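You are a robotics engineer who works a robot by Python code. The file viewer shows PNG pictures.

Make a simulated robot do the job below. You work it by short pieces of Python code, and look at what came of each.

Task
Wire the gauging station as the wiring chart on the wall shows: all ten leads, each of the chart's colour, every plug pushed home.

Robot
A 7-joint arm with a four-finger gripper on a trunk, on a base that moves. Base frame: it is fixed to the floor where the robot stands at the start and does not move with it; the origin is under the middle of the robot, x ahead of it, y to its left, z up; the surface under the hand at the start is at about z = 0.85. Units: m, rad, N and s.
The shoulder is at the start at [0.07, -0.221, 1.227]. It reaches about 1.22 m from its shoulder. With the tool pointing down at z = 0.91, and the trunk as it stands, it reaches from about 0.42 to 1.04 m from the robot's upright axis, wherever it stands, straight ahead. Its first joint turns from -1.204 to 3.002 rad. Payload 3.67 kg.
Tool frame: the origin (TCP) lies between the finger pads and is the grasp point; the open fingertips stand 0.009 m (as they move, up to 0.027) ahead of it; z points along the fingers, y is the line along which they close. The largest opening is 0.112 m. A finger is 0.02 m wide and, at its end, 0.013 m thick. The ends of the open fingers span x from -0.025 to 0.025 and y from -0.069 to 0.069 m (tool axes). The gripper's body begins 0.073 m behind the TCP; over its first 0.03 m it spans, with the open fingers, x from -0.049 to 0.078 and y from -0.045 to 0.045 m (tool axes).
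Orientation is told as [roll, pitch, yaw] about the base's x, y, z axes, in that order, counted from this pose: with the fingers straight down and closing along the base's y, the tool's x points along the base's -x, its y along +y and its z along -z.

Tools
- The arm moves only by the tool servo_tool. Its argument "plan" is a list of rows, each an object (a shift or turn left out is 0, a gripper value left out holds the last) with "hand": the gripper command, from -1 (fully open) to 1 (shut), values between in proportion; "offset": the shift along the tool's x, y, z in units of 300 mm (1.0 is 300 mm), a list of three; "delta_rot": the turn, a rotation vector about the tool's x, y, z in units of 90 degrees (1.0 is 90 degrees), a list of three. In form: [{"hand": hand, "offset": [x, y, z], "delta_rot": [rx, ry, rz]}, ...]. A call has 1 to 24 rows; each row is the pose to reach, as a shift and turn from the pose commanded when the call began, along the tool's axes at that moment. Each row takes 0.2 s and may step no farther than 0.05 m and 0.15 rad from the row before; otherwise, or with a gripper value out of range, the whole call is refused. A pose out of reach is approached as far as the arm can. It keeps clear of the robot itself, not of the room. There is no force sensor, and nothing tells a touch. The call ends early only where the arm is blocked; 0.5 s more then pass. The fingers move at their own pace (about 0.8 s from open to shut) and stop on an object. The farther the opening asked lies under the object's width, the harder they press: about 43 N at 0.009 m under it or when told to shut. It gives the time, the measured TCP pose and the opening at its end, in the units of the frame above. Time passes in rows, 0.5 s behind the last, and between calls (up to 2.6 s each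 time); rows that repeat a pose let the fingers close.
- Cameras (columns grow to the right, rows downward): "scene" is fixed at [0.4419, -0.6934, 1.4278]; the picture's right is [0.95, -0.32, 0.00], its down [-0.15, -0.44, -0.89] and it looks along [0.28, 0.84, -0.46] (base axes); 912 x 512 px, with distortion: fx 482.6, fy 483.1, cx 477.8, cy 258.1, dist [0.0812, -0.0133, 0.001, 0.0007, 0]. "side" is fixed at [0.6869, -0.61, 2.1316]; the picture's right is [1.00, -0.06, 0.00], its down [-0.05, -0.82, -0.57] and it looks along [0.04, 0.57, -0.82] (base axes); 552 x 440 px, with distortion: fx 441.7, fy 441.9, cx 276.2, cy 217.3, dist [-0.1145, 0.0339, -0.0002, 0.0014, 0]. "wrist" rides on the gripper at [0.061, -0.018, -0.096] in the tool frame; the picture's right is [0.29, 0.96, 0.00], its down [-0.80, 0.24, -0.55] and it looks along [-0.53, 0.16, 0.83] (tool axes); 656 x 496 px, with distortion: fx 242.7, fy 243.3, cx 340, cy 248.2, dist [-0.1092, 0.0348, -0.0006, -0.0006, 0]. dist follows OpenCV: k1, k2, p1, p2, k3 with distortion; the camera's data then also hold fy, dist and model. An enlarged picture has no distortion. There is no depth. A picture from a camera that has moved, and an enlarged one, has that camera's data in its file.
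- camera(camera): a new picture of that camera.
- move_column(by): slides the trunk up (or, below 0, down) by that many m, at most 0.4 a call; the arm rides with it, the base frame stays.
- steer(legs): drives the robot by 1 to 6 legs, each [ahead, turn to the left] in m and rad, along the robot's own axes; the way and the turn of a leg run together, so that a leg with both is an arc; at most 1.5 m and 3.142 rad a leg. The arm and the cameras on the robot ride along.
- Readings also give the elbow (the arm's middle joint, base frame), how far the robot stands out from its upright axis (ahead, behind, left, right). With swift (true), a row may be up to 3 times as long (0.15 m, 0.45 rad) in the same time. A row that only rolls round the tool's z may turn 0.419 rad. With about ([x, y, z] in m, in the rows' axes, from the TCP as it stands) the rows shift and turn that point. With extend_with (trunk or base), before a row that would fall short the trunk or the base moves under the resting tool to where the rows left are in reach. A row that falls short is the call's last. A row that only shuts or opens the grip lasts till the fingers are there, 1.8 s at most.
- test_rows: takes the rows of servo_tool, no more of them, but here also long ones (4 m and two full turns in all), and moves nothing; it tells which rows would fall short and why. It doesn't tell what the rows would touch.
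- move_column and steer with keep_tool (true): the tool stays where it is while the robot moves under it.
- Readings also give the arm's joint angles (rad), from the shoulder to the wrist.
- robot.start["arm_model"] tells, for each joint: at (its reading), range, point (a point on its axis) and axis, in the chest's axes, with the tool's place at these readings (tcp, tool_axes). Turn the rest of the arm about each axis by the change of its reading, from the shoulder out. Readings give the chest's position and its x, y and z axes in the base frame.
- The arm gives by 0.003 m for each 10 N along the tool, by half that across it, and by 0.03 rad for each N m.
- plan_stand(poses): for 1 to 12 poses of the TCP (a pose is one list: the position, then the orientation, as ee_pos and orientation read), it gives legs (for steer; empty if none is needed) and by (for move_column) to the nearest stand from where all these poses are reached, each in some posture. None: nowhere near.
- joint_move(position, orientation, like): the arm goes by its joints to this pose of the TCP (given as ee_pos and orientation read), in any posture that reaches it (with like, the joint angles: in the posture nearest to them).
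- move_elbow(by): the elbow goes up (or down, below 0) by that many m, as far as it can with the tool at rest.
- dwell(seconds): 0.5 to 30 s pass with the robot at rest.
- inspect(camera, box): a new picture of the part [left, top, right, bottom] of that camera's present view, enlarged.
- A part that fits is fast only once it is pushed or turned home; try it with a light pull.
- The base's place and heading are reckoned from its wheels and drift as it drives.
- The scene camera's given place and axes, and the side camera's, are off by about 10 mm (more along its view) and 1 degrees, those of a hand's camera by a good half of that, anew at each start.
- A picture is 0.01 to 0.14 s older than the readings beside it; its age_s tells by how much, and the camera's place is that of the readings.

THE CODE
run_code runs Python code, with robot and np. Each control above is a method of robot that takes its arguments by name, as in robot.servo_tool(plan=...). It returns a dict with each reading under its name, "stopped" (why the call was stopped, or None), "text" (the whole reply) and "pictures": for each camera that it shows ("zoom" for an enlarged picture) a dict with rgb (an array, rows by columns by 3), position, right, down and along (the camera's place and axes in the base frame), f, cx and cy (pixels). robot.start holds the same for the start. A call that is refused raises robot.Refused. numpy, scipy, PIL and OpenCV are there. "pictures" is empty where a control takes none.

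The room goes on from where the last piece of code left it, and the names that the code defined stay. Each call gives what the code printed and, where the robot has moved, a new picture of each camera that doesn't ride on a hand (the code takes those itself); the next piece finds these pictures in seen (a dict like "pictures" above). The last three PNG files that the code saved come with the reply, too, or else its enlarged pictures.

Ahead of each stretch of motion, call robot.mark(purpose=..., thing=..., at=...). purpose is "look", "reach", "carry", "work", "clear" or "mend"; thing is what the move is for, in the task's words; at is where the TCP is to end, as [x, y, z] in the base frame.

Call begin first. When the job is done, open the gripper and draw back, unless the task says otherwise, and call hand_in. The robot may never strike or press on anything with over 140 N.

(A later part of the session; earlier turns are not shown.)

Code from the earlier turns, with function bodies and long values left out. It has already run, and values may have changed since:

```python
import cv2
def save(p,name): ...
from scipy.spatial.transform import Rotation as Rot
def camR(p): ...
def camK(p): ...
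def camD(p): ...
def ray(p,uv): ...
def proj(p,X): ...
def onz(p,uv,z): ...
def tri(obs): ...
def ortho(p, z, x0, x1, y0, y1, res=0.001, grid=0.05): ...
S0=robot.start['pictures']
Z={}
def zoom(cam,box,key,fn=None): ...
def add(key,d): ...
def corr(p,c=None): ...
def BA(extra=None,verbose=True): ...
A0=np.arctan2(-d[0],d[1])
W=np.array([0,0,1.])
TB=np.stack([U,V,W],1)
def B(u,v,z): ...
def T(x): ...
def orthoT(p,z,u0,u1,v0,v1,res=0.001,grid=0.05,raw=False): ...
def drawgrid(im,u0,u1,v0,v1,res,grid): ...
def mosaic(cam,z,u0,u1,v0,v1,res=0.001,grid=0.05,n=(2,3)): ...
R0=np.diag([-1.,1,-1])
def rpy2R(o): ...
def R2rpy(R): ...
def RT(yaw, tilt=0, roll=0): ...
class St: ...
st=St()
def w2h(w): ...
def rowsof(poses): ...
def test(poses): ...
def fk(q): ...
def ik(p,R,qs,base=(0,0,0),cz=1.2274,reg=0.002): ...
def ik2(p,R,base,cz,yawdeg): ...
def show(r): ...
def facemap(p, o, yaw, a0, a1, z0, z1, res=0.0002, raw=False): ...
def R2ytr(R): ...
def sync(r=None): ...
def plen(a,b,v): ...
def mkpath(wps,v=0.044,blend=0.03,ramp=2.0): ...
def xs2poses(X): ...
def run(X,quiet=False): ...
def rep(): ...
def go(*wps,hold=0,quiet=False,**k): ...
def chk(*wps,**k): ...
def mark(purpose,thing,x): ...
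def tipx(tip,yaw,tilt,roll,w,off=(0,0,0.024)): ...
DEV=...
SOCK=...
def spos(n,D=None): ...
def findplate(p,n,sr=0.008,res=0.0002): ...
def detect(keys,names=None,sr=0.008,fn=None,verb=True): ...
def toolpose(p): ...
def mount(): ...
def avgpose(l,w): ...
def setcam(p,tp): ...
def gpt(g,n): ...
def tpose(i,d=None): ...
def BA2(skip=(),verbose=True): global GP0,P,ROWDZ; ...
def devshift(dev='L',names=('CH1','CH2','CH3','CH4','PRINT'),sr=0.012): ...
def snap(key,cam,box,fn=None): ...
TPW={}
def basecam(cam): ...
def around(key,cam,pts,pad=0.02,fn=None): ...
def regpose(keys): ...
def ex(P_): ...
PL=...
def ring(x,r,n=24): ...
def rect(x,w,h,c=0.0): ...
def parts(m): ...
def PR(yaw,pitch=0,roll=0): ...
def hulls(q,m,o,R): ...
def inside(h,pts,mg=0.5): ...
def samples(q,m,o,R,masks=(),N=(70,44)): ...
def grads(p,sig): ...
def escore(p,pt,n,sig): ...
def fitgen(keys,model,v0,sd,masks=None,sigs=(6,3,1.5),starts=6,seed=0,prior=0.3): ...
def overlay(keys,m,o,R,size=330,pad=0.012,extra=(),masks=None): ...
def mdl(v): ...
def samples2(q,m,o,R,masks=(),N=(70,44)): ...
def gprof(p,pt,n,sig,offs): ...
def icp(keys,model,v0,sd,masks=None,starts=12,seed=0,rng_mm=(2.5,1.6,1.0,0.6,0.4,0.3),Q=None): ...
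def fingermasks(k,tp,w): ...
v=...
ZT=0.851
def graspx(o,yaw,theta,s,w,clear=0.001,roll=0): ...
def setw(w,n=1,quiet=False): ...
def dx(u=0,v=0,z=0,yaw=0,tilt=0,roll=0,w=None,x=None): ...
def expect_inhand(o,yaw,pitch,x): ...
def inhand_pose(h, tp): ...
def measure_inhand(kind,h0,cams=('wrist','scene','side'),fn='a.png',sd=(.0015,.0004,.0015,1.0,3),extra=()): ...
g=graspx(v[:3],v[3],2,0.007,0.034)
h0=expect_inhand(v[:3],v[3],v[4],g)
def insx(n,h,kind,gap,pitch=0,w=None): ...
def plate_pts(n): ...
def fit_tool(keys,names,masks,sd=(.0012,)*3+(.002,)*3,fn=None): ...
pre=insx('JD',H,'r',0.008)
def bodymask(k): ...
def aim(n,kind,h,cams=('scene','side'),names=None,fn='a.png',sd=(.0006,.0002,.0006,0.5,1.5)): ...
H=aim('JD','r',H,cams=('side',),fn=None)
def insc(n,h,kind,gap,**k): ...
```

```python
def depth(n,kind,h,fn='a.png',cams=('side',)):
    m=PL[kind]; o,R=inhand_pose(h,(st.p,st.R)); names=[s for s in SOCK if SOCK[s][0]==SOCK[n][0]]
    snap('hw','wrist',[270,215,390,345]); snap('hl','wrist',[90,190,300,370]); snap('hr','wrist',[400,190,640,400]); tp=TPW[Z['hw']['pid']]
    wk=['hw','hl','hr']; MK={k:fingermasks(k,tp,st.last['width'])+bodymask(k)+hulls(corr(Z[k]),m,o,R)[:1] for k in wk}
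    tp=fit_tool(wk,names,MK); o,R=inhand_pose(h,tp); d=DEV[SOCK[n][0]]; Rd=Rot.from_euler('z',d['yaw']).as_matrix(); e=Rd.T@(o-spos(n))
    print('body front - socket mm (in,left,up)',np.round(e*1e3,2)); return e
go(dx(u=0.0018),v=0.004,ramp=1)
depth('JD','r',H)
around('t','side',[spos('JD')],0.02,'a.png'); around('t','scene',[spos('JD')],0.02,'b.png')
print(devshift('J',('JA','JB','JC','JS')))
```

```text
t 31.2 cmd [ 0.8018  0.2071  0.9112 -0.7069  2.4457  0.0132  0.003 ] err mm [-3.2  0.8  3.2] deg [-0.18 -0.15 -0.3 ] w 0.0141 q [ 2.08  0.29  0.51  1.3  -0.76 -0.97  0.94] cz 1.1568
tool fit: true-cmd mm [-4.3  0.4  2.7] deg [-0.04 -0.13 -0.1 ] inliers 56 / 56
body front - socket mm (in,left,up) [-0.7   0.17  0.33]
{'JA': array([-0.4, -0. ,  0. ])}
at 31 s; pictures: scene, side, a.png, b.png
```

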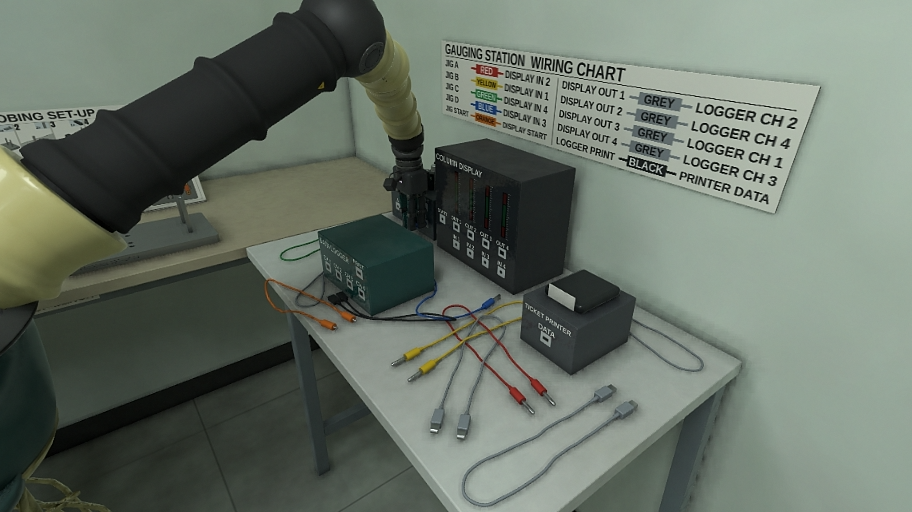

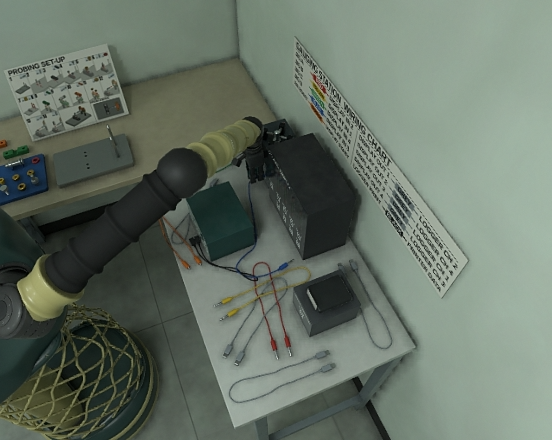

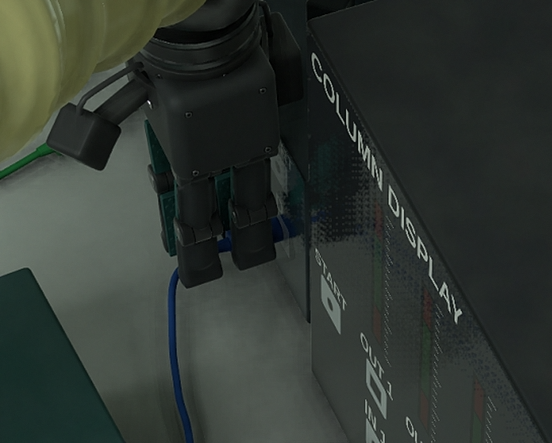

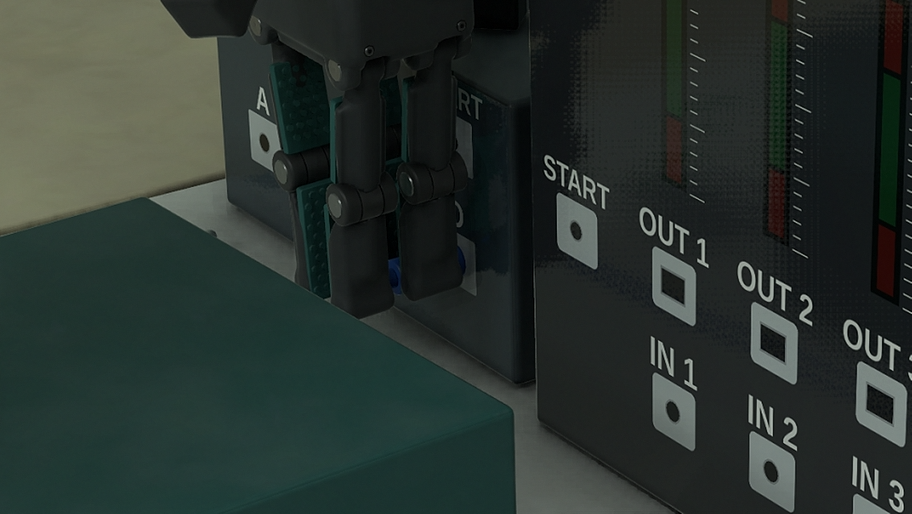

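```python
go(dx(u=-0.0048),v=0.005,ramp=1)
depth('JD','r',H)
around('t','scene',[spos('JD'),spos('JA')],0.02)
print(np.round(findplate(Z['t'],'JA')['d']*1e3,2))
snap('t','wrist',[280,215,380,320],'a.png')
```

```text
t 31.7 cmd [ 0.797   0.2071  0.9112 -0.7069  2.4457  0.0132  0.003 ] err mm [1.4 0.8 2.9] deg [-0.05  0.19 -0.07] w 0.0141 q [ 2.08  0.3   0.52  1.31 -0.78 -0.97  0.95] cz 1.1566
tool fit: true-cmd mm [0.6 0.3 2.6] deg [-0.06  0.11 -0.01] inliers 57 / 57
body front - socket mm (in,left,up) [-0.51  0.05  0.38]
[-0.2 -0.1]
at 32 s; pictures: scene, side, a.png
```

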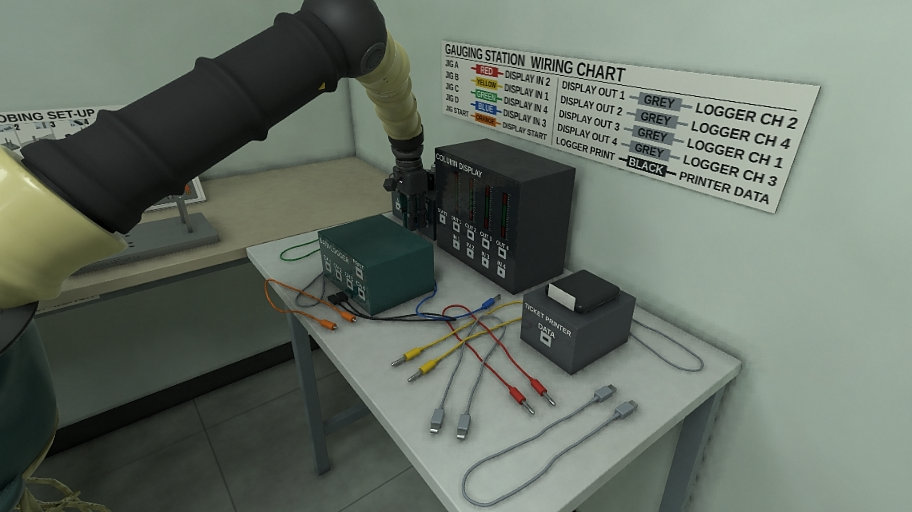

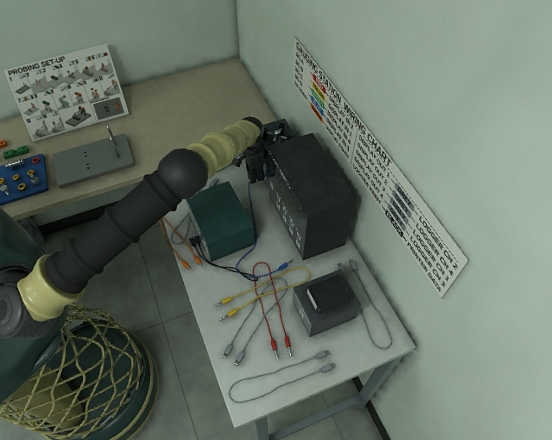

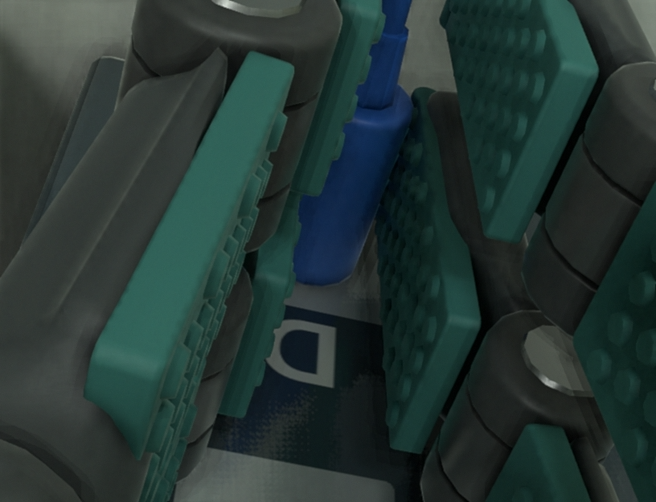

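```python
def planview(u0,u1,v0,v1,res=0.0006,cams=('side','scene'),fn=('a.png','b.png'),z=0.857):
    for c,f in zip(cams,fn):
        save(mosaic(c,z,u0,u1,v0,v1,res,n=(2,2)),f)
planview(0.42,0.85,-0.45,0.12,0.0006,cams=('side',))
zoom('scene',[400,270,552,356],'t','b.png')
```

```text
at 32 s; pictures: a.png, b.png
```

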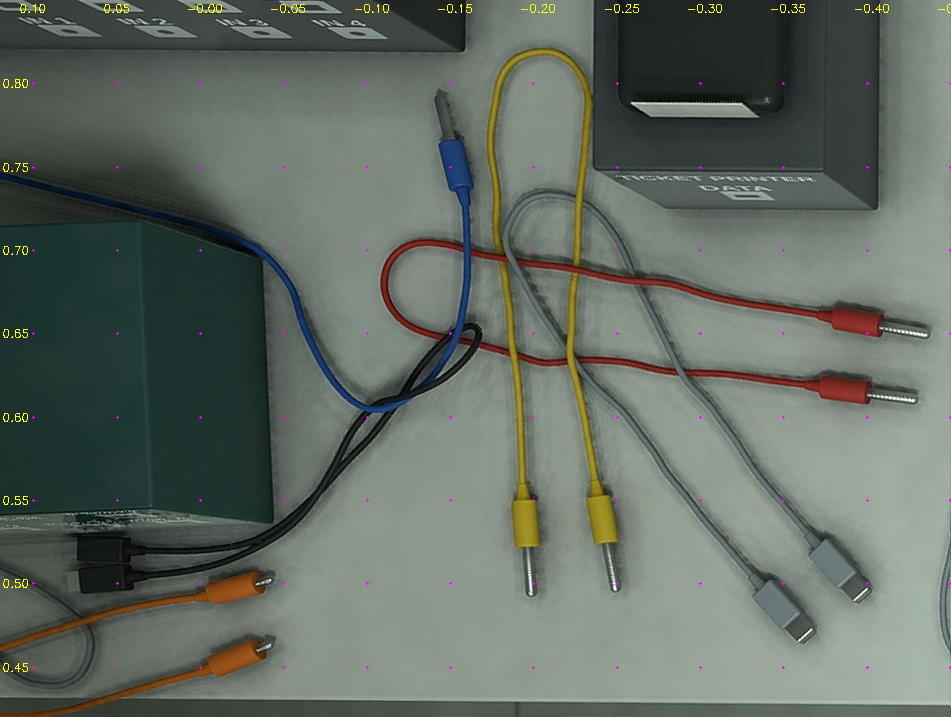

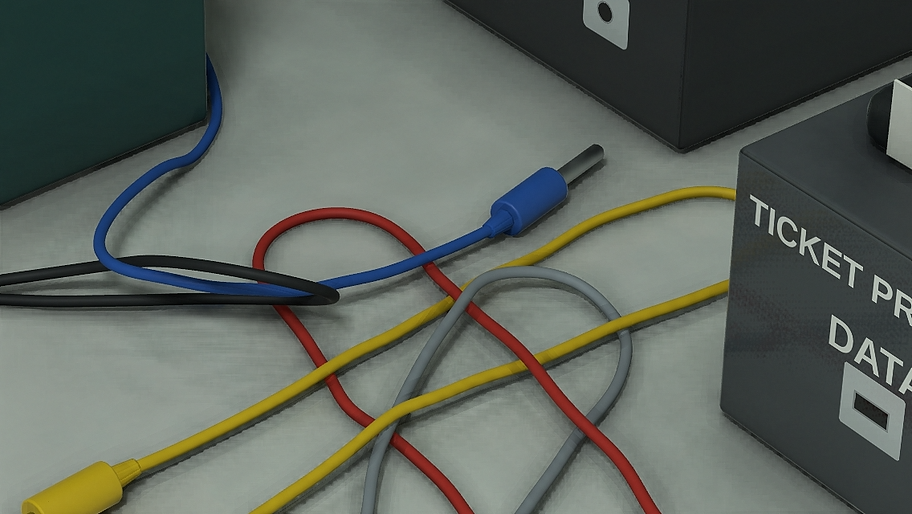

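```python
def curtool():
    snap('t','wrist',[300,220,380,280]); return TPW[Z['t']['pid']]
def locate(kind,g,cams=('scene','side'),fn='a.png',sd=(.003,.003,.0012,5,2.5),roll=0,starts=14,ret=False):
    m=PL[kind]; g=np.array(g,float); f=lambda v:(m,B(*v[:3]),PR(v[3],v[4],v[5] if len(v)>5 else roll)); _,o,R=f(g); keys=[]
    for c in cams: around('l'+c[:2],c,[o-0.036*R[:,0],o+m['Lp']*R[:,0]],0.018); keys.append('l'+c[:2])
    tp=curtool(); MK={k:fingermasks(k,tp,st.last['width'])+(bodymask(k) if Z[k]['cam']=='wrist' else []) for k in keys}
    v,sc,s=icp(keys,f,g,sd,MK,starts=starts,rng_mm=(3.5,2.5,1.6,1.0,0.6,0.4,0.3)); print('plug',v,sc,'sd',np.round(s[:3]*1e3,2),np.round(s[3:],1))
    st.off=T(tp[0]-st.p)
    im=overlay(keys,*f(v),masks=MK,size=300)
    if fn: save(im,fn)
    return (v,im) if ret else v
def release(w=0.03):
    setw(w,quiet=True)
v=locate('r',[0.765,-0.150,0.858,11,0],fn=None)
g=graspx(v,v[3],0,0.011,0.028,clear=0.003)
mark('clear','blue lead',dx(z=0.05))
release(0.028)
mark('reach','blue lead',g)
go(dx(z=0.035,u=-0.012),np.r_[0.745,0.12,0.955,3,2,0,0.028],np.r_[0.735,-0.12,0.94,v[3],0,0,0.028],dx(x=g,z=0.028))
v=locate('r',v,cams=('wrist','scene','side'),sd=(.001,.001,.001,2,2),starts=4); print(st.off)
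def seated(n,kind,cams=('scene','side'),fn='b.png'):
    d=DEV[SOCK[n][0]]; yaw=np.degrees(d['yaw']-A0); Rd=Rot.from_euler('z',d['yaw']).as_matrix(); m=dict(PL[kind]); m['Lp']=0.0001; 
    if m['kind']=='round': m['r']=0.0001
    else: m['pw']=m['ph']=0.0015
    f=lambda v:(m,spos(n)+Rd@v[:3],PR(yaw+v[3],v[4])); keys=[]
    for c in cams: around('q'+c[:2],c,[spos(n),spos(n)-0.036*Rd[:,0]],0.02); keys.append('q'+c[:2])
    tp=curtool(); MK={k:fingermasks(k,tp,st.last['width']) for k in keys}
    v,sc,s=icp(keys,f,np.array([-0.0007,0,0,0,0]),(.0015,.0003,.0003,1,1),MK,starts=6,rng_mm=(2,1.2,0.7,0.4,0.3))
    print(n,'seated mm',np.round(v[:3]*1e3,2),np.round(v[3:],1),sc[:2],'sd',np.round(s[0]*1e3,2))
    im=overlay(keys,*f(v),masks=MK,size=300,pad=0.01)
    if fn: save(im,fn)
    return im
seated('JD','r')
```

```text
plug [ 0.7642 -0.1509  0.8585 13.906  -0.042 ] [-141.2, -141.0, -141.0, -141.0, -140.9] sd [0.15 0.16 0.2 ] [0.3 0.4]
t 35.2 cmd [ 0.7292 -0.1596  0.9088 13.906   0.      0.      0.028 ] err mm [-0.4  0.6 -0.5] deg [ 0.06 -0.11  0.11] w 0.0278 q [ 2.46  0.86  0.21  1.78 -1.06 -0.94  0.56] cz 1.155
plug [ 0.7647 -0.1508  0.8588 14.3679 -0.7572] [-74.3, -74.3, -74.3, -74.2] sd [0.23 0.15 0.32] [0.3 0.5]
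[-0.0004  0.0006  0.0002]
JD seated mm [-0.22 -0.22 -0.19] [-0.6 -0.9] [-95.6, -95.6] sd 0.14
at 35 s; pictures: scene, side, a.png, b.png
```

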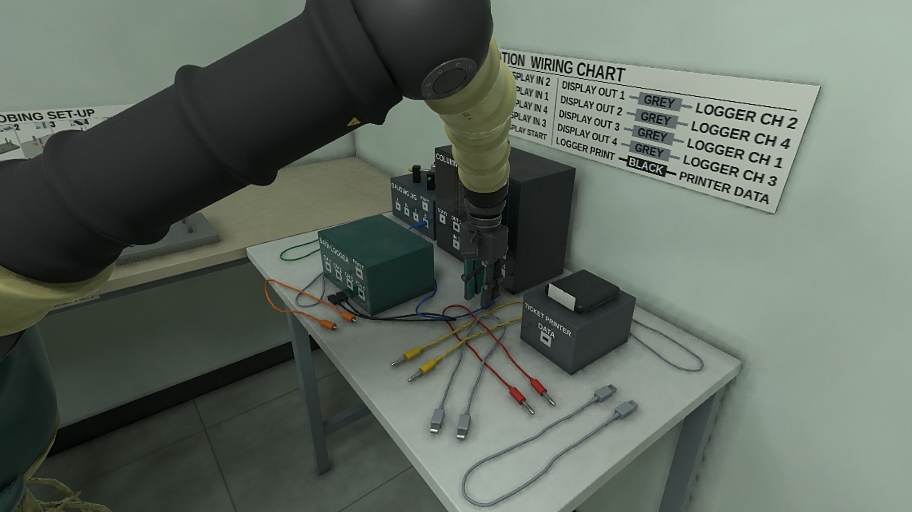

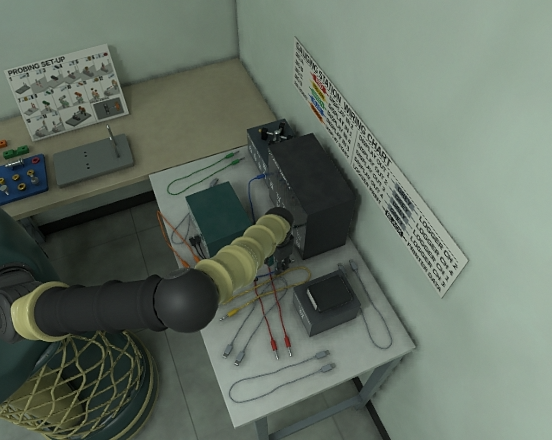

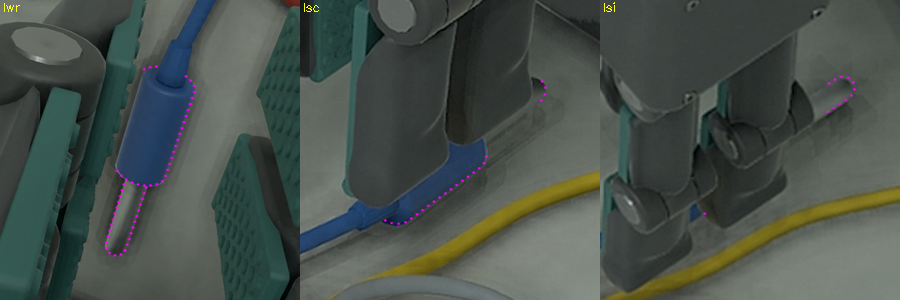

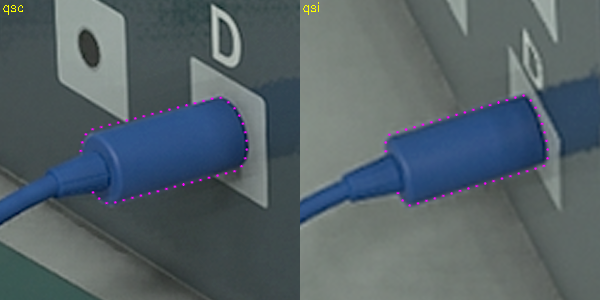

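```python
def pick(v,kind,thing,theta,s,w,clear,roll=0):
    g=graspx(v,v[3],theta,s,w,clear,roll); g[3]+=360*np.round((st.x[3]-g[3])/360); h=expect_inhand(v[:3],v[3],v[4],g); gc=g.copy(); gc[:3]-=st.off
    mark('reach',thing,gc); go(dx(x=gc,z=0.012),gc,v=0.02,blend=0.008,ramp=1.5)
    wd=2*PL[kind].get('R',PL[kind].get('w')); setw(max(0,wd-0.011),quiet=True); print('closed on',st.last['width']); return h
h0=pick(v,'r','blue lead',0,0.011,0.028,0.003)
st.off=np.array([-0.0003,0.0004,0.0005]); st.doff=np.zeros(3)
pre=insc('IN3',h0,'r',0.008); mark('carry','blue lead',pre)
go(dx(z=0.03),dx(x=pre,u=-0.01,v=-0.02,z=0.004),pre,v=0.03)
H=aim('IN3','r',h0,sd=(.0015,.0003,.0015,1,3))
```

```text
t 36.1 cmd [ 0.7303 -0.1603  0.8806 14.3679  0.      0.      0.028 ] err mm [-2.4  0.5  0.7] deg [ 0.06 -0.11  0.06] w 0.0278 q [ 2.41  0.85  0.2   1.78 -1.07 -0.89  0.56] cz 1.1578
closed on 0.0139
t 38.7 cmd [ 0.7464 -0.058   0.9141 -0.4504  0.7572  0.      0.003 ] err mm [-0.7  1.3  1.4] deg [ 0.21 -0.3   0.  ] w 0.0139 q [ 2.35  0.68  0.29  1.71 -0.94 -0.89  0.86] cz 1.1583
tool fit: true-cmd mm [-1.3  0.2  0.1] deg [ 0.1 -0.2 -0. ] inliers 20 / 21
in hand [-36.7  -0.1  23.2] [-0.   0.7] was [-36.   0.  22.] [0.  0.8] [-52.7, -51.7, -51.2] | tip-socket mm (in,left,up) [-8.3 -0.3 -1.7] axis deg (left,up) [ 0.1 -0.1]
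at 39 s; pictures: scene, side, a.png
```

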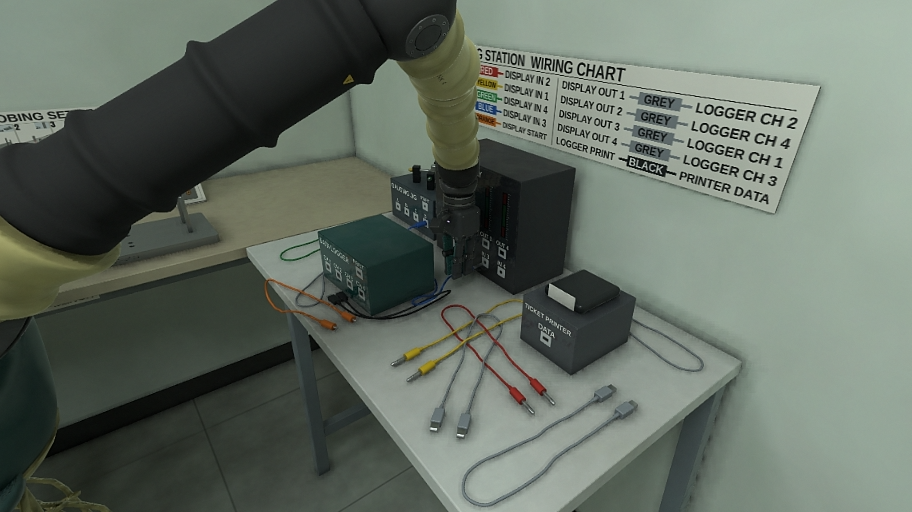

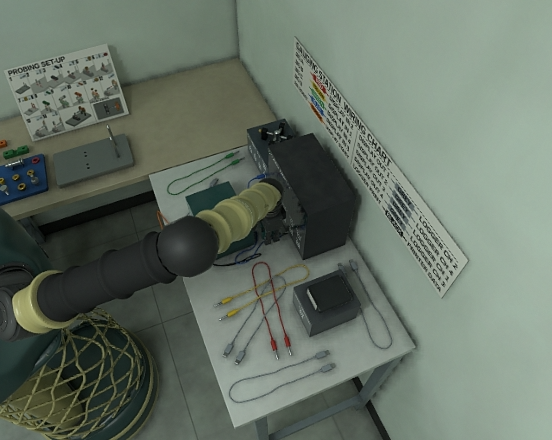

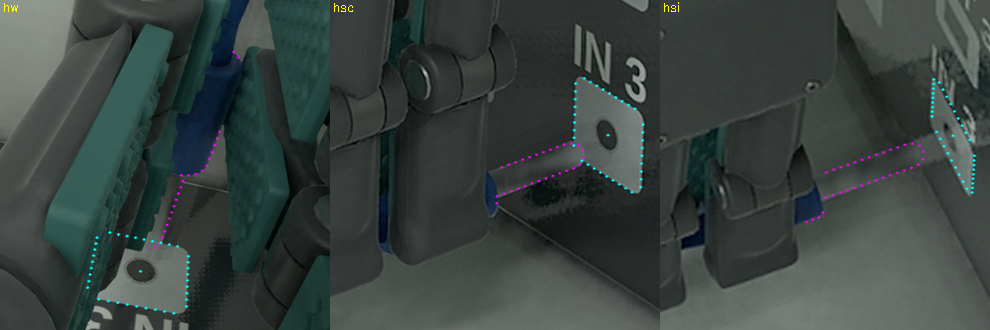

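```python
def pivot(x,h,dth,gx):
    G=np.array([gx,0,h[2]]); R1=RT(*x[3:6]); x2=x.copy(); x2[4]+=dth; R2=RT(*x2[3:6])
    x2[:3]=x[:3]+T(R1@G-R2@G); o=B(*x[:3])+R1@h[:3]; h2=h.copy(); h2[:3]=R2.T@(o-B(*x2[:3])); h2[4]+=dth
    return x2,h2
def seq(*segs):
    x0=st.x.copy(); X=[]
    for wps,k in segs:
        if isinstance(wps,float):
            x=st.x.copy(); x[6]=wps; Y=np.array([x]*k)
        else: Y=mkpath([np.r_[w[:6],st.x[6]] for w in wps],**k)
        X.append(Y); st.x=Y[-1].copy()
    st.x=x0; return np.vstack(X)
def boxlead(h): # how far the side box stands ahead of the plug's front
    t=np.radians(h[4]); return (0.049+h[0])*np.cos(t)-(0.083+h[2])*np.sin(t)
print(boxlead(H))
x1=insc('IN3',H,'r',-(0.030-boxlead(H)-0.002)); gx=(-0.025+H[0]+0.028)/2; x2,H2=pivot(x1,H,8.5-H[4],gx); print(gx,H2,boxlead(H2))
mark('work','blue lead',insc('IN3',H2,'r',-0.03))
run(seq(([insc('IN3',H,'r',0.004),x1],dict(v=0.008,blend=0.002,ramp=1.5)),(0.0118,1),([x2],dict(ramp=1.5)),(0.003,1)))
H3=aim('IN3','r',H2,sd=(.001,.0003,.001,1,3))
```

```text
0.010989132445161573
-0.01687103018528164 [-0.0366 -0.0001  0.0259 -0.026   8.5   ] -0.0037850965863108522
t 41.4 cmd [ 0.7687 -0.0578  0.9131 -0.5287  8.7029  0.0029  0.003 ] err mm [-0.6  0.6 -0.2] deg [ 0.12  0.01 -0.  ] w 0.0139 q [ 2.37  0.64  0.24  1.74 -1.06 -0.75  0.96] cz 1.1583
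tool fit: true-cmd mm [-1.   0.5 -0.1] deg [ 0.07 -0.03  0.  ] inliers 80 / 80
in hand [-36.   -0.1  25.9] [-0.1  9.7] was [-36.6  -0.1  25.9] [-0.   8.5] [-63.3, -63.0, -62.3] | tip-socket mm (in,left,up) [16.8  0.2 -0.8] axis deg (left,up) [-0.1 -1. ]
at 41 s; pictures: scene, side, a.png
```

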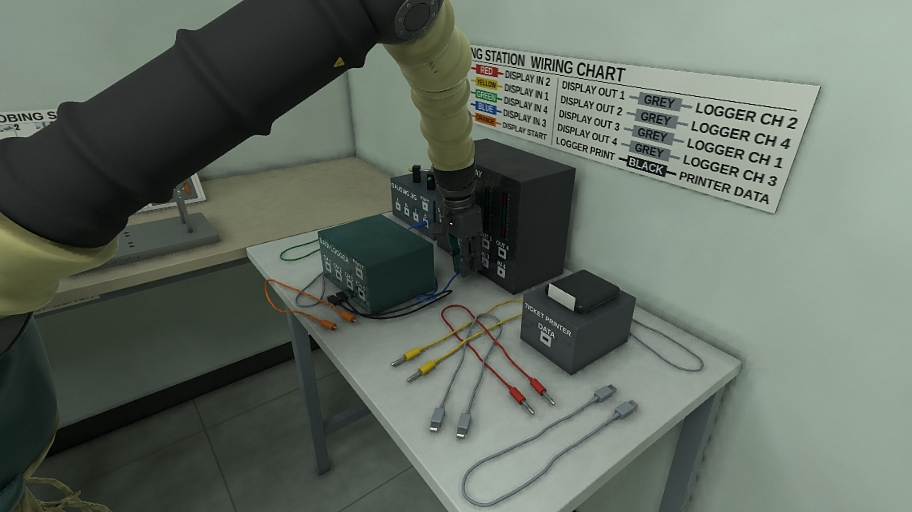

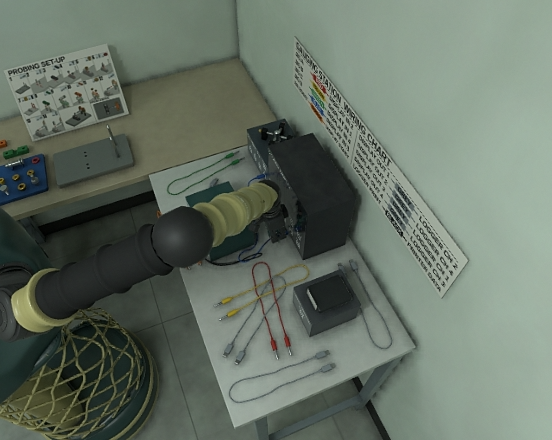

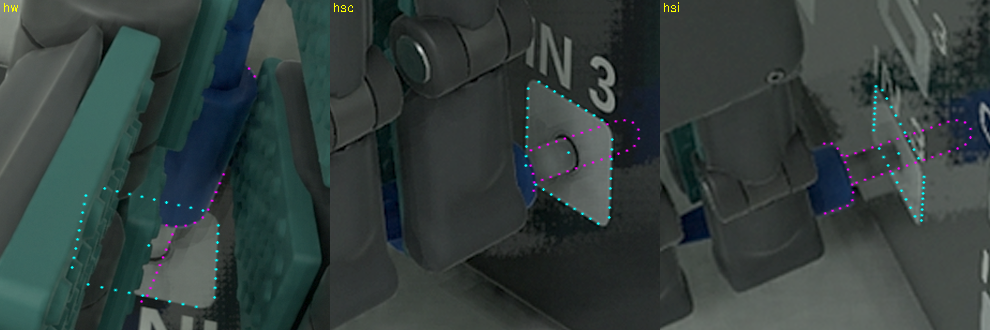

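```python
def along(n,d,x=None):
    yaw=DEV[SOCK[n][0]]['yaw']-A0; return dx(u=d*np.cos(yaw),v=d*np.sin(yaw),x=x)
def pushpull(n,kind,h,rem,over=0.0048,pull=0.0012):
    go(along(n,rem+over),v=0.007,ramp=1.5); e1=depth(n,kind,h)
    go(along(n,-(over+pull)),v=0.006,ramp=1,quiet=True); e2=depth(n,kind,h); return e1,e2
pushpull('IN3','r',H3,0.030-st.e[0])
around('t','scene',[spos('IN3')],0.02,'a.png')
```

```text
t 42.6 cmd [ 0.7868 -0.0579  0.9131 -0.5287  8.7029  0.0029  0.003 ] err mm [-6.3  0.1  0.3] deg [ 0.17 -0.91 -0.06] w 0.0139 q [ 2.34  0.64  0.26  1.69 -1.03 -0.78  0.92] cz 1.1563
tool fit: true-cmd mm [-6.2  0.2  0.8] deg [ 0.09 -0.59 -0.02] inliers 118 / 119
body front - socket mm (in,left,up) [-0.64 -0.    0.31]
tool fit: true-cmd mm [-0.5  0.3  0.6] deg [ 0.02 -0.28 -0.04] inliers 119 / 119
body front - socket mm (in,left,up) [-0.74  0.03  0.29]
at 43 s; pictures: scene, side, a.png
```

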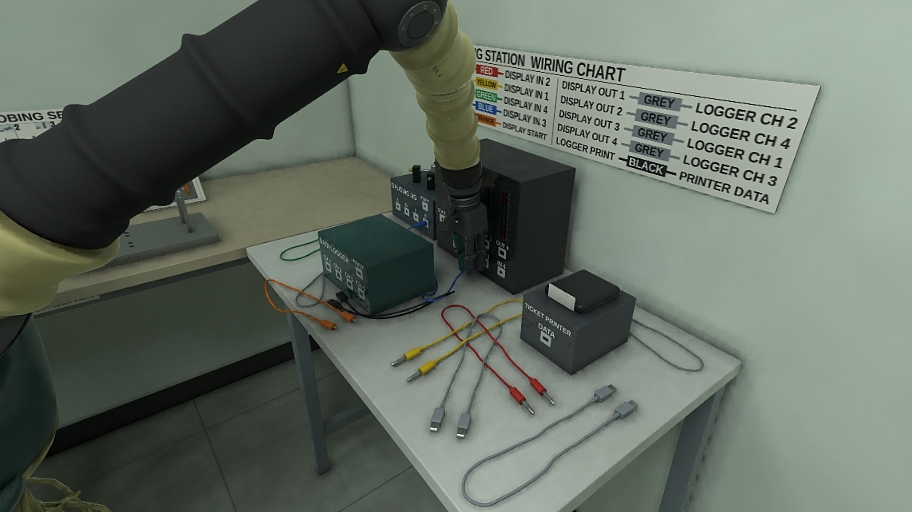

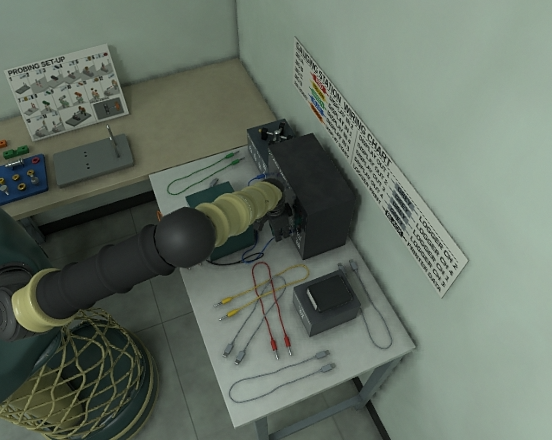

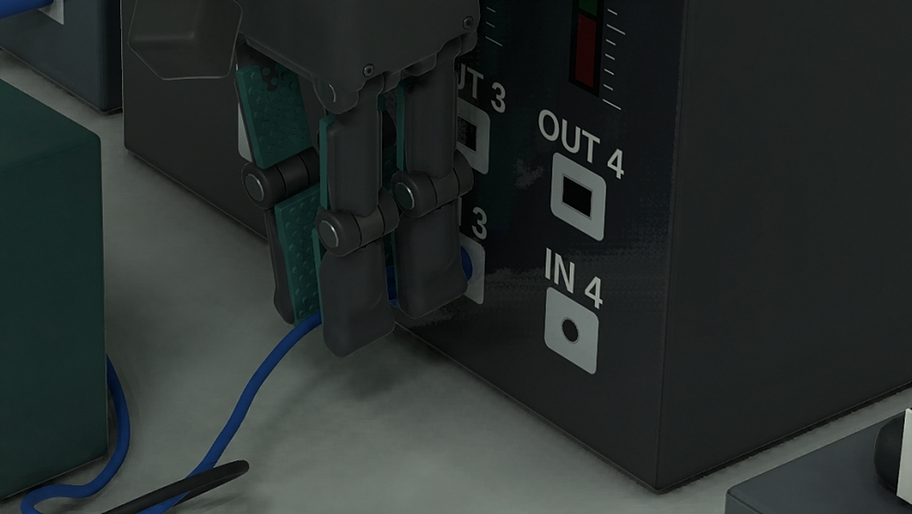

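```python
DONE={'JD':'r','IN3':'r'}
def boxes():
    out={}
    def fr(d,l,r,dep,top):
        D=DEV[d]; Rd=Rot.from_euler('z',D['yaw']).as_matrix(); return (D['o']+Rd@np.array([dep/2,(l+r)/2,(ZT+top)/2-D['o'][2]]),Rd,np.array([dep/2,(l-r)/2,(top-ZT)/2]))
    out['D']=fr('D',0.252,-0.045,0.16,1.114); out['L']=fr('L',0.177,-0.033,0.16,0.967); out['J']=fr('J',0.178,-0.033,0.16,0.967); out['P']=fr('P',0.07,-0.07,0.16,0.967)
    out['Jtop']=(B(0.91,0.28,0.99),TB,np.array([0.065,0.09,0.03])); out['Ptop']=(B(0.815,-0.34,0.98),TB,np.array([0.058,0.055,0.025])); out['wall']=(B(1.11,0,1.5),TB,np.array([0.1,2,1.5]))
    for n in DONE:
        Rd=Rot.from_euler('z',DEV[SOCK[n][0]]['yaw']).as_matrix(); out[n]=(spos(n)-0.018*Rd[:,0],Rd,np.array([0.018,0.008,0.007]))
    return out
def blockpts(lo,hi,step=0.006):
    ax=[np.linspace(a,b,max(2,int(np.ceil((b-a)/step))+1)) for a,b in zip(lo,hi)]; G=np.stack(np.meshgrid(*ax,indexing='ij'),-1).reshape(-1,3)
    return G[((G==lo)|(G==hi)).any(1)]
GB={'body':blockpts(np.array([-.031,-.043,-.14]),np.array([.031,.043,-.075])),'box':blockpts(np.array([-.049,-.018,-.122]),np.array([-.03,.018,-.084])),
    'cam':blockpts(np.array([.048,-.038,-.128]),np.array([.084,.002,-.09])),'wrist':np.vstack([ring(0,r)[:,[1,2,0]]+[0,0,z] for z,r in[(-.15,.04),(-.175,.04),(-.2,.047),(-.222,.052),(-.25,.045)]])}
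def gpts(w,held=None):
    h=w/2; d=dict(GB); f=[]
    for sy in(-1,1):
        for lo,hi in(([-.025,h,-.016],[.025,h+.013,.0268]),([-.0267,h+.003,-.035],[.0267,h+.021,-.016]),([-.025,min(h+.003,.018),-.075],[.025,max(h+.018,.036),-.035])):
            f.append(blockpts(np.array(lo),np.array(hi),0.005)*[1,sy,1])
    d['fing']=np.vstack(f)
    if held is not None:
        o,R=inhand_pose(held[1],(np.zeros(3),np.eye(3))); d['plug']=o+np.vstack(parts(PL[held[0]]))@R.T
    return d
def clear(X,held=None,skip=(),thr=0.012):
    X=np.vstack([st.x,X]); X=np.array([a+(b-a)*t for a,b in zip(X[:-1],X[1:]) for t in(0.34,0.67,1)]); bx=boxes(); res={}
    for i,x in enumerate(X):
        w=x[6] if held is None else 2*PL[held[0]].get('R',PL[held[0]].get('w')); R=RT(*x[3:6]); p=B(*x[:3])
        for gn,G in gpts(w,held).items():
            Pw=p+G@R.T
            for bn,(c,Rd,hs) in bx.items():
                if bn in skip: continue
                q=np.abs((Pw-c)@Rd)-hs; d=(np.linalg.norm(np.maximum(q,0),axis=1)+np.minimum(q.max(1),0)).min()
                if d<thr and d<res.get((gn,bn),(9,))[0]: res[(gn,bn)]=(d,i//3)
    return {'%s/%s'%k:(round(d*1e3,1),i) for k,(d,i) in res.items()}
def safe(*wps,held=None,skip=(),lim=0.001,**k):
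    X=mkpath(wps,**k); c=clear(X,held,skip); t=chk(*wps,**k); print('clear',c,'|',t[:200])
    if any(d<lim*1e3 for d,i in c.values()) or not t.startswith('every'): raise RuntimeError('path not safe')
    return run(X)
planview(0.42,0.85,-0.45,0.12,0.0007,cams=('side',))
v=locate('r',[0.523,-0.196,0.858,182,0],fn='b.png')
```

```text
plug [  0.522   -0.1963   0.8574 180.5401  -3.9239] [-136.7, -136.3, -134.1, -133.9, -133.4] sd [0.14 0.17 0.2 ] [0.2 0.2]
at 43 s; pictures: a.png, b.png
```

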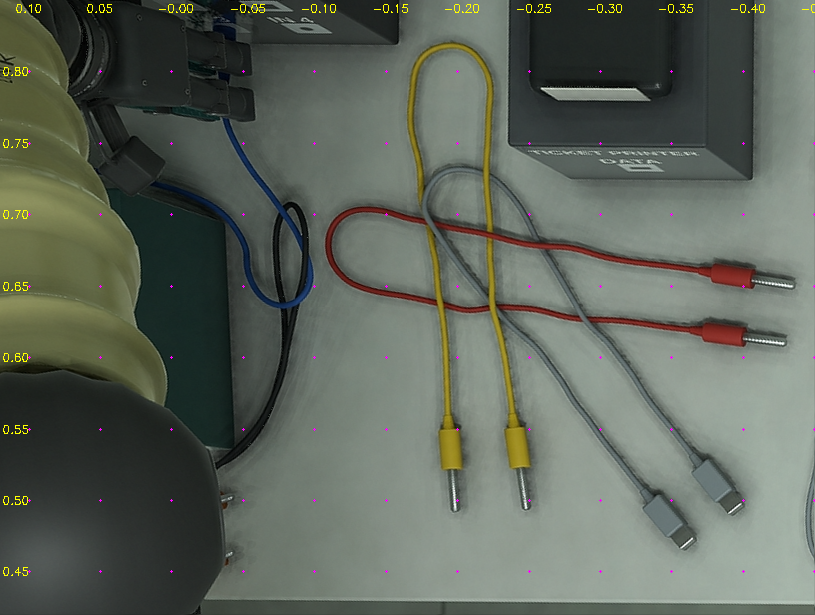

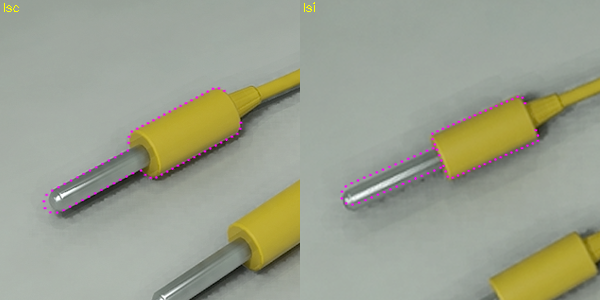

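```python
g=graspx(v,v[3],3.5,0.013,0.030)
mark('clear','blue lead',dx(z=0.04,u=-0.02)); release(0.028)
mark('reach','yellow lead',g)
safe(dx(z=0.04,u=-0.018),np.r_[0.69,-0.13,0.97,70,6,0,0.03],dx(x=g,z=0.06,yaw=-15),dx(x=g,z=0.028),skip=('IN3',))
v=locate('r',v,cams=('wrist','scene','side'),sd=(.001,.001,.001,2,2),starts=6); print(st.off)
seated('IN3','r');
```

```text
clear {'box/D': (5.5, 0)} | every row is in reach
t 50.0 cmd [  0.5614  -0.1959   0.9083 180.5401   3.5      0.       0.03  ] err mm [-0.6  1.   1.2] deg [-0.11  0.11  0.11] w 0.0296 q [ 2.69  1.32  0.26  2.17 -1.44 -1.31 -2.05] cz 1.1555
plug [  0.5226  -0.1972   0.8579 181.1906  -2.8909] [-62.6, -62.5, -62.3, -62.3, -62.0] sd [0.21 0.08 0.2 ] [0.2 0.5]
[-0.0005  0.0005  0.0008]
IN3 seated mm [-0.63 -0.23 -0.14] [-0.6 -0.3] [-51.1, -51.0] sd 0.18
at 50 s; pictures: scene, side, a.png, b.png
```

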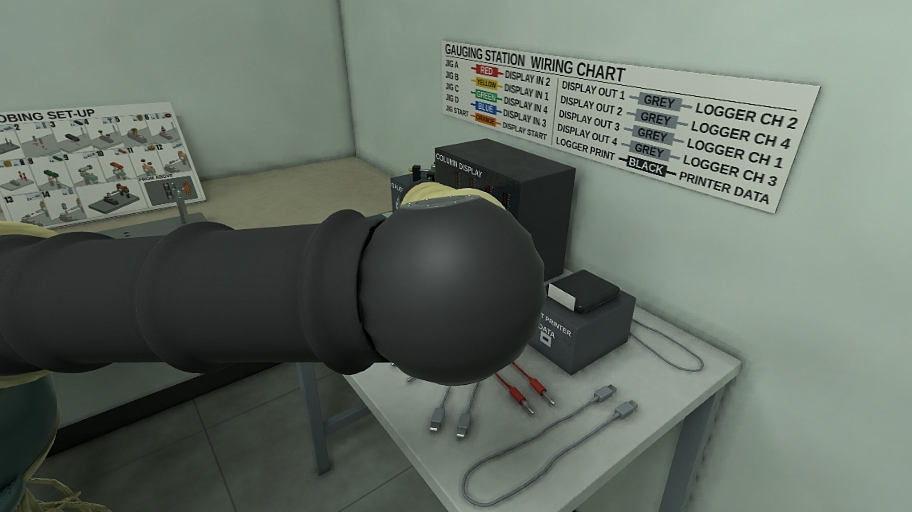

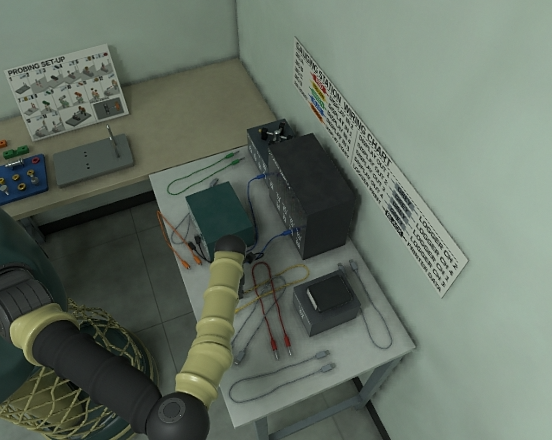

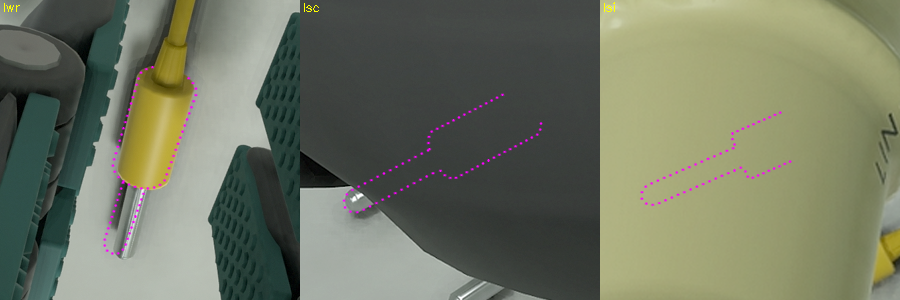

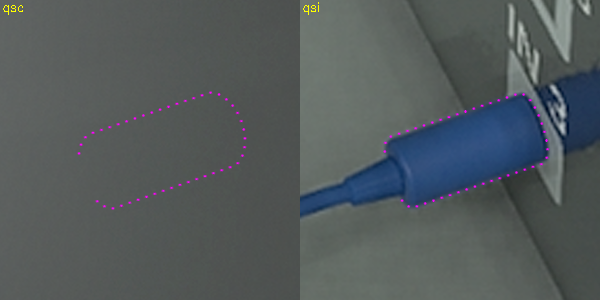

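```python
print(st.last['elbow'],np.linalg.norm(np.array(st.last['elbow'])-S0['scene']['position']))
v=locate('r',[0.5226,-0.1972,0.8579,183.5,-3.5],cams=('wrist',),sd=(.001,.001,.0005,1.5,1),starts=8)
```

```text
[0.5152, -0.4422, 1.265] 0.30818528517760224
plug [  0.5227  -0.1975   0.8579 182.3202  -3.5633] [-54.2, -54.2, -54.2, -54.2, -54.2] sd [0.35 0.11 0.44] [0.3 0.8]
at 50 s; pictures: a.png
```

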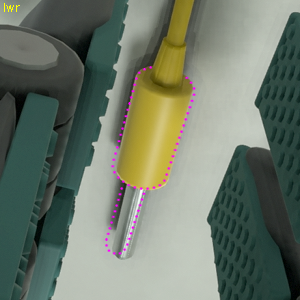

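```python
v[3]=184.0
h0=pick(v,'r','yellow lead',3.5,0.013,0.030,0.001)
st.off=np.array([-0.001,0.0003,0.0008]); st.doff=np.zeros(3)
pre=insc('IN1',h0,'r',0.009); mark('carry','yellow lead',pre)
safe(dx(z=0.06,u=0.01,yaw=-15),np.r_[0.66,-0.14,0.99,95,5,0,st.x[6]],np.r_[0.725,-0.03,1.0,25,7,0,st.x[6]],dx(x=pre,u=-0.004,z=0.05),pre,held=('r',h0))
H=aim('IN1','r',h0,sd=(.0015,.0003,.0015,1,3)); print(boxlead(H))
```

```text
t 51.0 cmd [  0.5626  -0.1953   0.8795 184.       3.5      0.       0.03  ] err mm [-0.5  0.4  0.4] deg [0.22 0.17 0.17] w 0.0296 q [ 2.63  1.3   0.26  2.16 -1.46 -1.25 -2.11] cz 1.1555
closed on 0.0142
clear {'plug/L': (4.9, 15), 'fing/L': (-0.3, 21), 'plug/D': (8.0, 26)} | would fall short: row 22, 23, 24 (row 22: joint 7 at its end (1 is at the shoulder); short by 0.011 m and 2.112 rad; another posture of the arm reaches the last pose; with extend_with the robot looks 
Traceback (most recent call last):
  File "code45", line 6, in <module>
    safe(dx(z=0.06,u=0.01,yaw=-15),np.r_[0.66,-0.14,0.99,95,5,0,st.x[6]],np.r_[0.725,-0.03,1.0,25,7,0,st.x[6]],dx(x=pre,u=-0.004,z=0.05),pre,held=('r',h0))
    ~~~~^^^^^^^^^^^^^^^^^^^^^^^^^^^^^^^^^^^^^^^^^^^^^^^^^^^^^^^^^^^^^^^^^^^^^^^^^^^^^^^^^^^^^^^^^^^^^^^^^^^^^^^^^^^^^^^^^^^^^^^^^^^^^^^^^^^^^^^^^^^^^^^^^^^
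  File "code42", line 39, in safe
    if any(d<lim*1e3 for d,i in c.values()) or not t.startswith('every'): raise RuntimeError('path not safe')
                                                                          ^^^^^^^^^^^^^^^^^^^^^^^^^^^^^^^^^^^
RuntimeError: path not safe
at 52 s; pictures: scene, side
```

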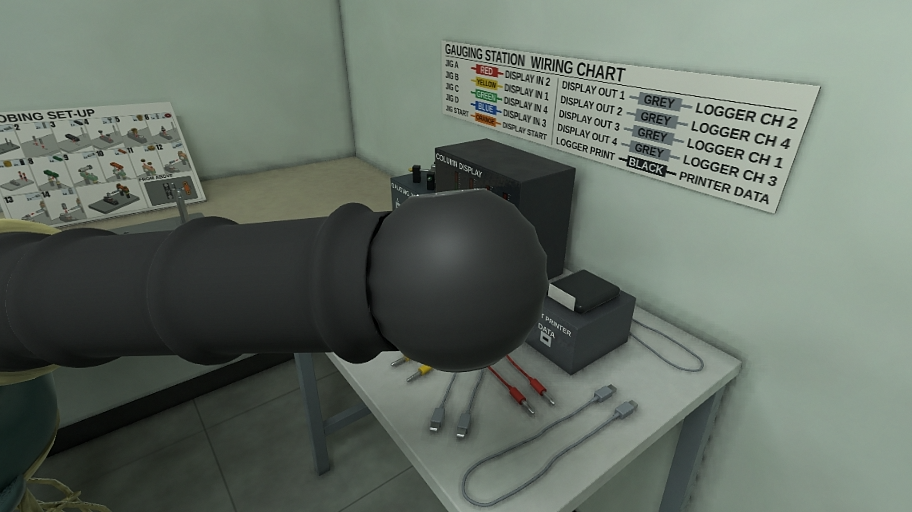

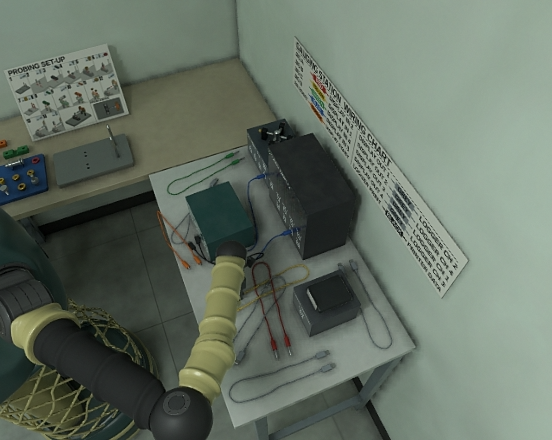

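```python
def rowsof(poses):
    out=[]; prev=np.zeros(3)
    for p,R,h in poses:
        rv=Rot.from_matrix(st.R.T@R).as_rotvec(); a=np.linalg.norm(rv)
        if a>1e-6:
            alt=rv*(1-2*np.pi/a)
            if np.linalg.norm(alt-prev)<np.linalg.norm(rv-prev): rv=alt
        prev=rv; r={'offset':[float(x) for x in st.R.T@(p-st.p)/0.3],'delta_rot':[float(x) for x in rv/(np.pi/2)]}
        if h is not None: r['hand']=float(h)
        out.append(r)
    return out
safe(dx(z=0.06,u=0.01,yaw=-15),np.r_[0.67,-0.15,0.99,95,5,0,st.x[6]],np.r_[0.738,-0.05,1.0,25,7,0,st.x[6]],dx(x=pre,u=-0.003,z=0.06),pre,held=('r',h0))
H=aim('IN1','r',h0,sd=(.0015,.0003,.0015,1,3)); print(boxlead(H))
```

```text
clear {'fing/L': (10.2, 21), 'plug/D': (8.0, 26)} | every row is in reach
t 57.9 cmd [ 0.7425  0.0539  0.9121 -0.4504  7.0633  0.      0.003 ] err mm [-2.3  0.1 -0.9] deg [-0.08 -0.25 -0.06] w 0.0142 q [ 2.31  0.45  0.3   1.72 -0.92 -0.73  1.03] cz 1.1561
tool fit: true-cmd mm [-1.9 -0.  -1.4] deg [-0.09 -0.19 -0.07] inliers 103 / 110
in hand [-37.3  -0.1  25.1] [0.1 4.7] was [-38.    0.   24.7] [0.  7.1] [-75.1, -75.0, -74.4] | tip-socket mm (in,left,up) [-10.7  -0.5  -1.6] axis deg (left,up) [0.  2.2]
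0.002834016949912843
at 59 s; pictures: scene, side, a.png
```

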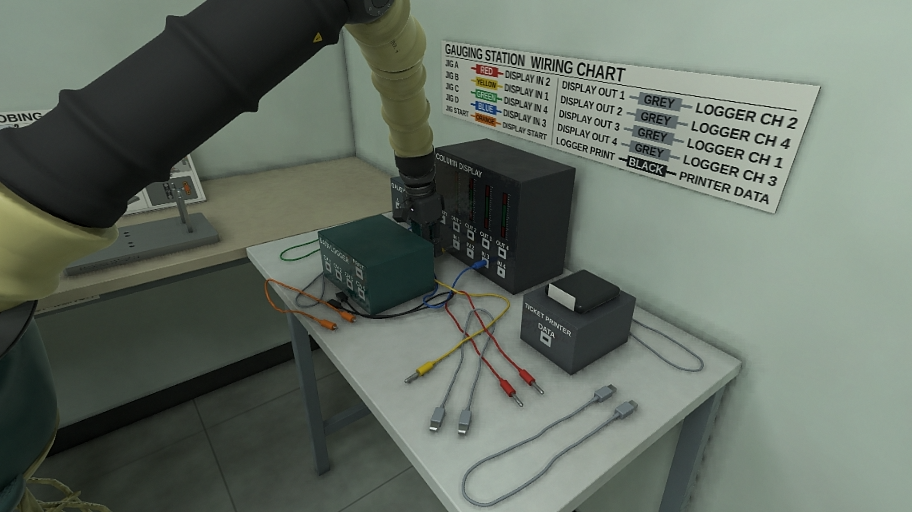

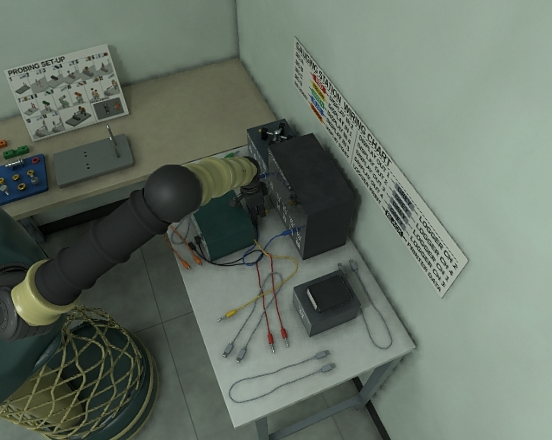

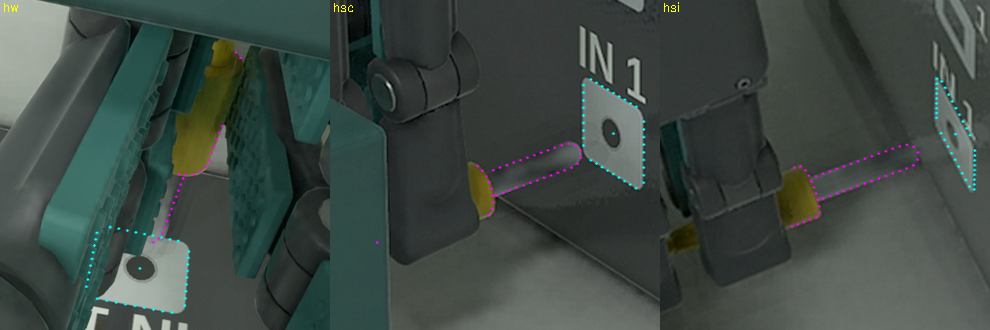

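```python
def insert(n,kind,H,thing,over=0.0045,pull=0.0014,tilt=8.5):
    m=PL[kind]; Lp=m['Lp']; wd=2*m.get('R',m.get('w')); ws=st.x[6]; kk=dict(v=0.008,blend=0.002,ramp=1.5)
    mark('work',thing,insc(n,H,kind,-Lp))
    if SOCK[n][0]=='D' and boxlead(H)>-0.002:
        d1=min(Lp-boxlead(H)-0.0022,Lp-0.006); assert d1>0.005
        x1=insc(n,H,kind,-d1); gx=(-0.025+H[0]+m['Lb'])/2; x2,H2=pivot(x1,H,tilt-H[4],gx); assert boxlead(H2)<-0.002
        run(seq(([insc(n,H,kind,0.004),x1],kk),(wd-0.0022,1),([x2],dict(ramp=1.5)),(float(ws),1),([along(n,Lp-d1+over,x2)],kk))); H=H2
    else: go(insc(n,H,kind,0.004),insc(n,H,kind,-Lp-over),**kk)
    off0=st.off.copy(); e1=depth(n,kind,H); defl=-(T(TPW[Z['hw']['pid']][0]-st.p)-off0)[0]; print('push deflection mm %.1f'%(defl*1e3))
    if e1[0]<-0.0018: print('NOT HOME'); return H
    go(along(n,-(defl+pull)),v=0.006,ramp=1,quiet=True); e2=depth(n,kind,H)
    if e2[0]>e1[0]-0.0006: DONE[n]=kind; print(n,'holds')
    else: print('PULLED OUT?')
    return H
H=insert('IN1','r',H,'yellow lead')
planview(0.42,0.85,-0.45,0.12,0.0007,cams=('side',)); zoom('scene',[380,250,580,400],'t','b.png')
```

```text
t 62.9 cmd [ 0.787   0.054   0.9151 -0.4494  8.6853  0.0703  0.003 ] err mm [-4.1  0.2 -0.4] deg [ 0.03 -0.84 -0.13] w 0.0142 q [ 2.26  0.46  0.33  1.61 -0.91 -0.77  0.97] cz 1.1558
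tool fit: true-cmd mm [-5.2 -0.1  0.4] deg [ 0.   -0.53 -0.13] inliers 133 / 140
body front - socket mm (in,left,up) [ 1.04 -0.11  1.57]
push deflection mm 3.3
tool fit: true-cmd mm [ 0.4 -0.1  0.2] deg [-0.07 -0.2  -0.07] inliers 139 / 146
body front - socket mm (in,left,up) [ 2.02 -0.04  1.53]
IN1 holds
at 64 s; pictures: scene, side, a.png, b.png
```

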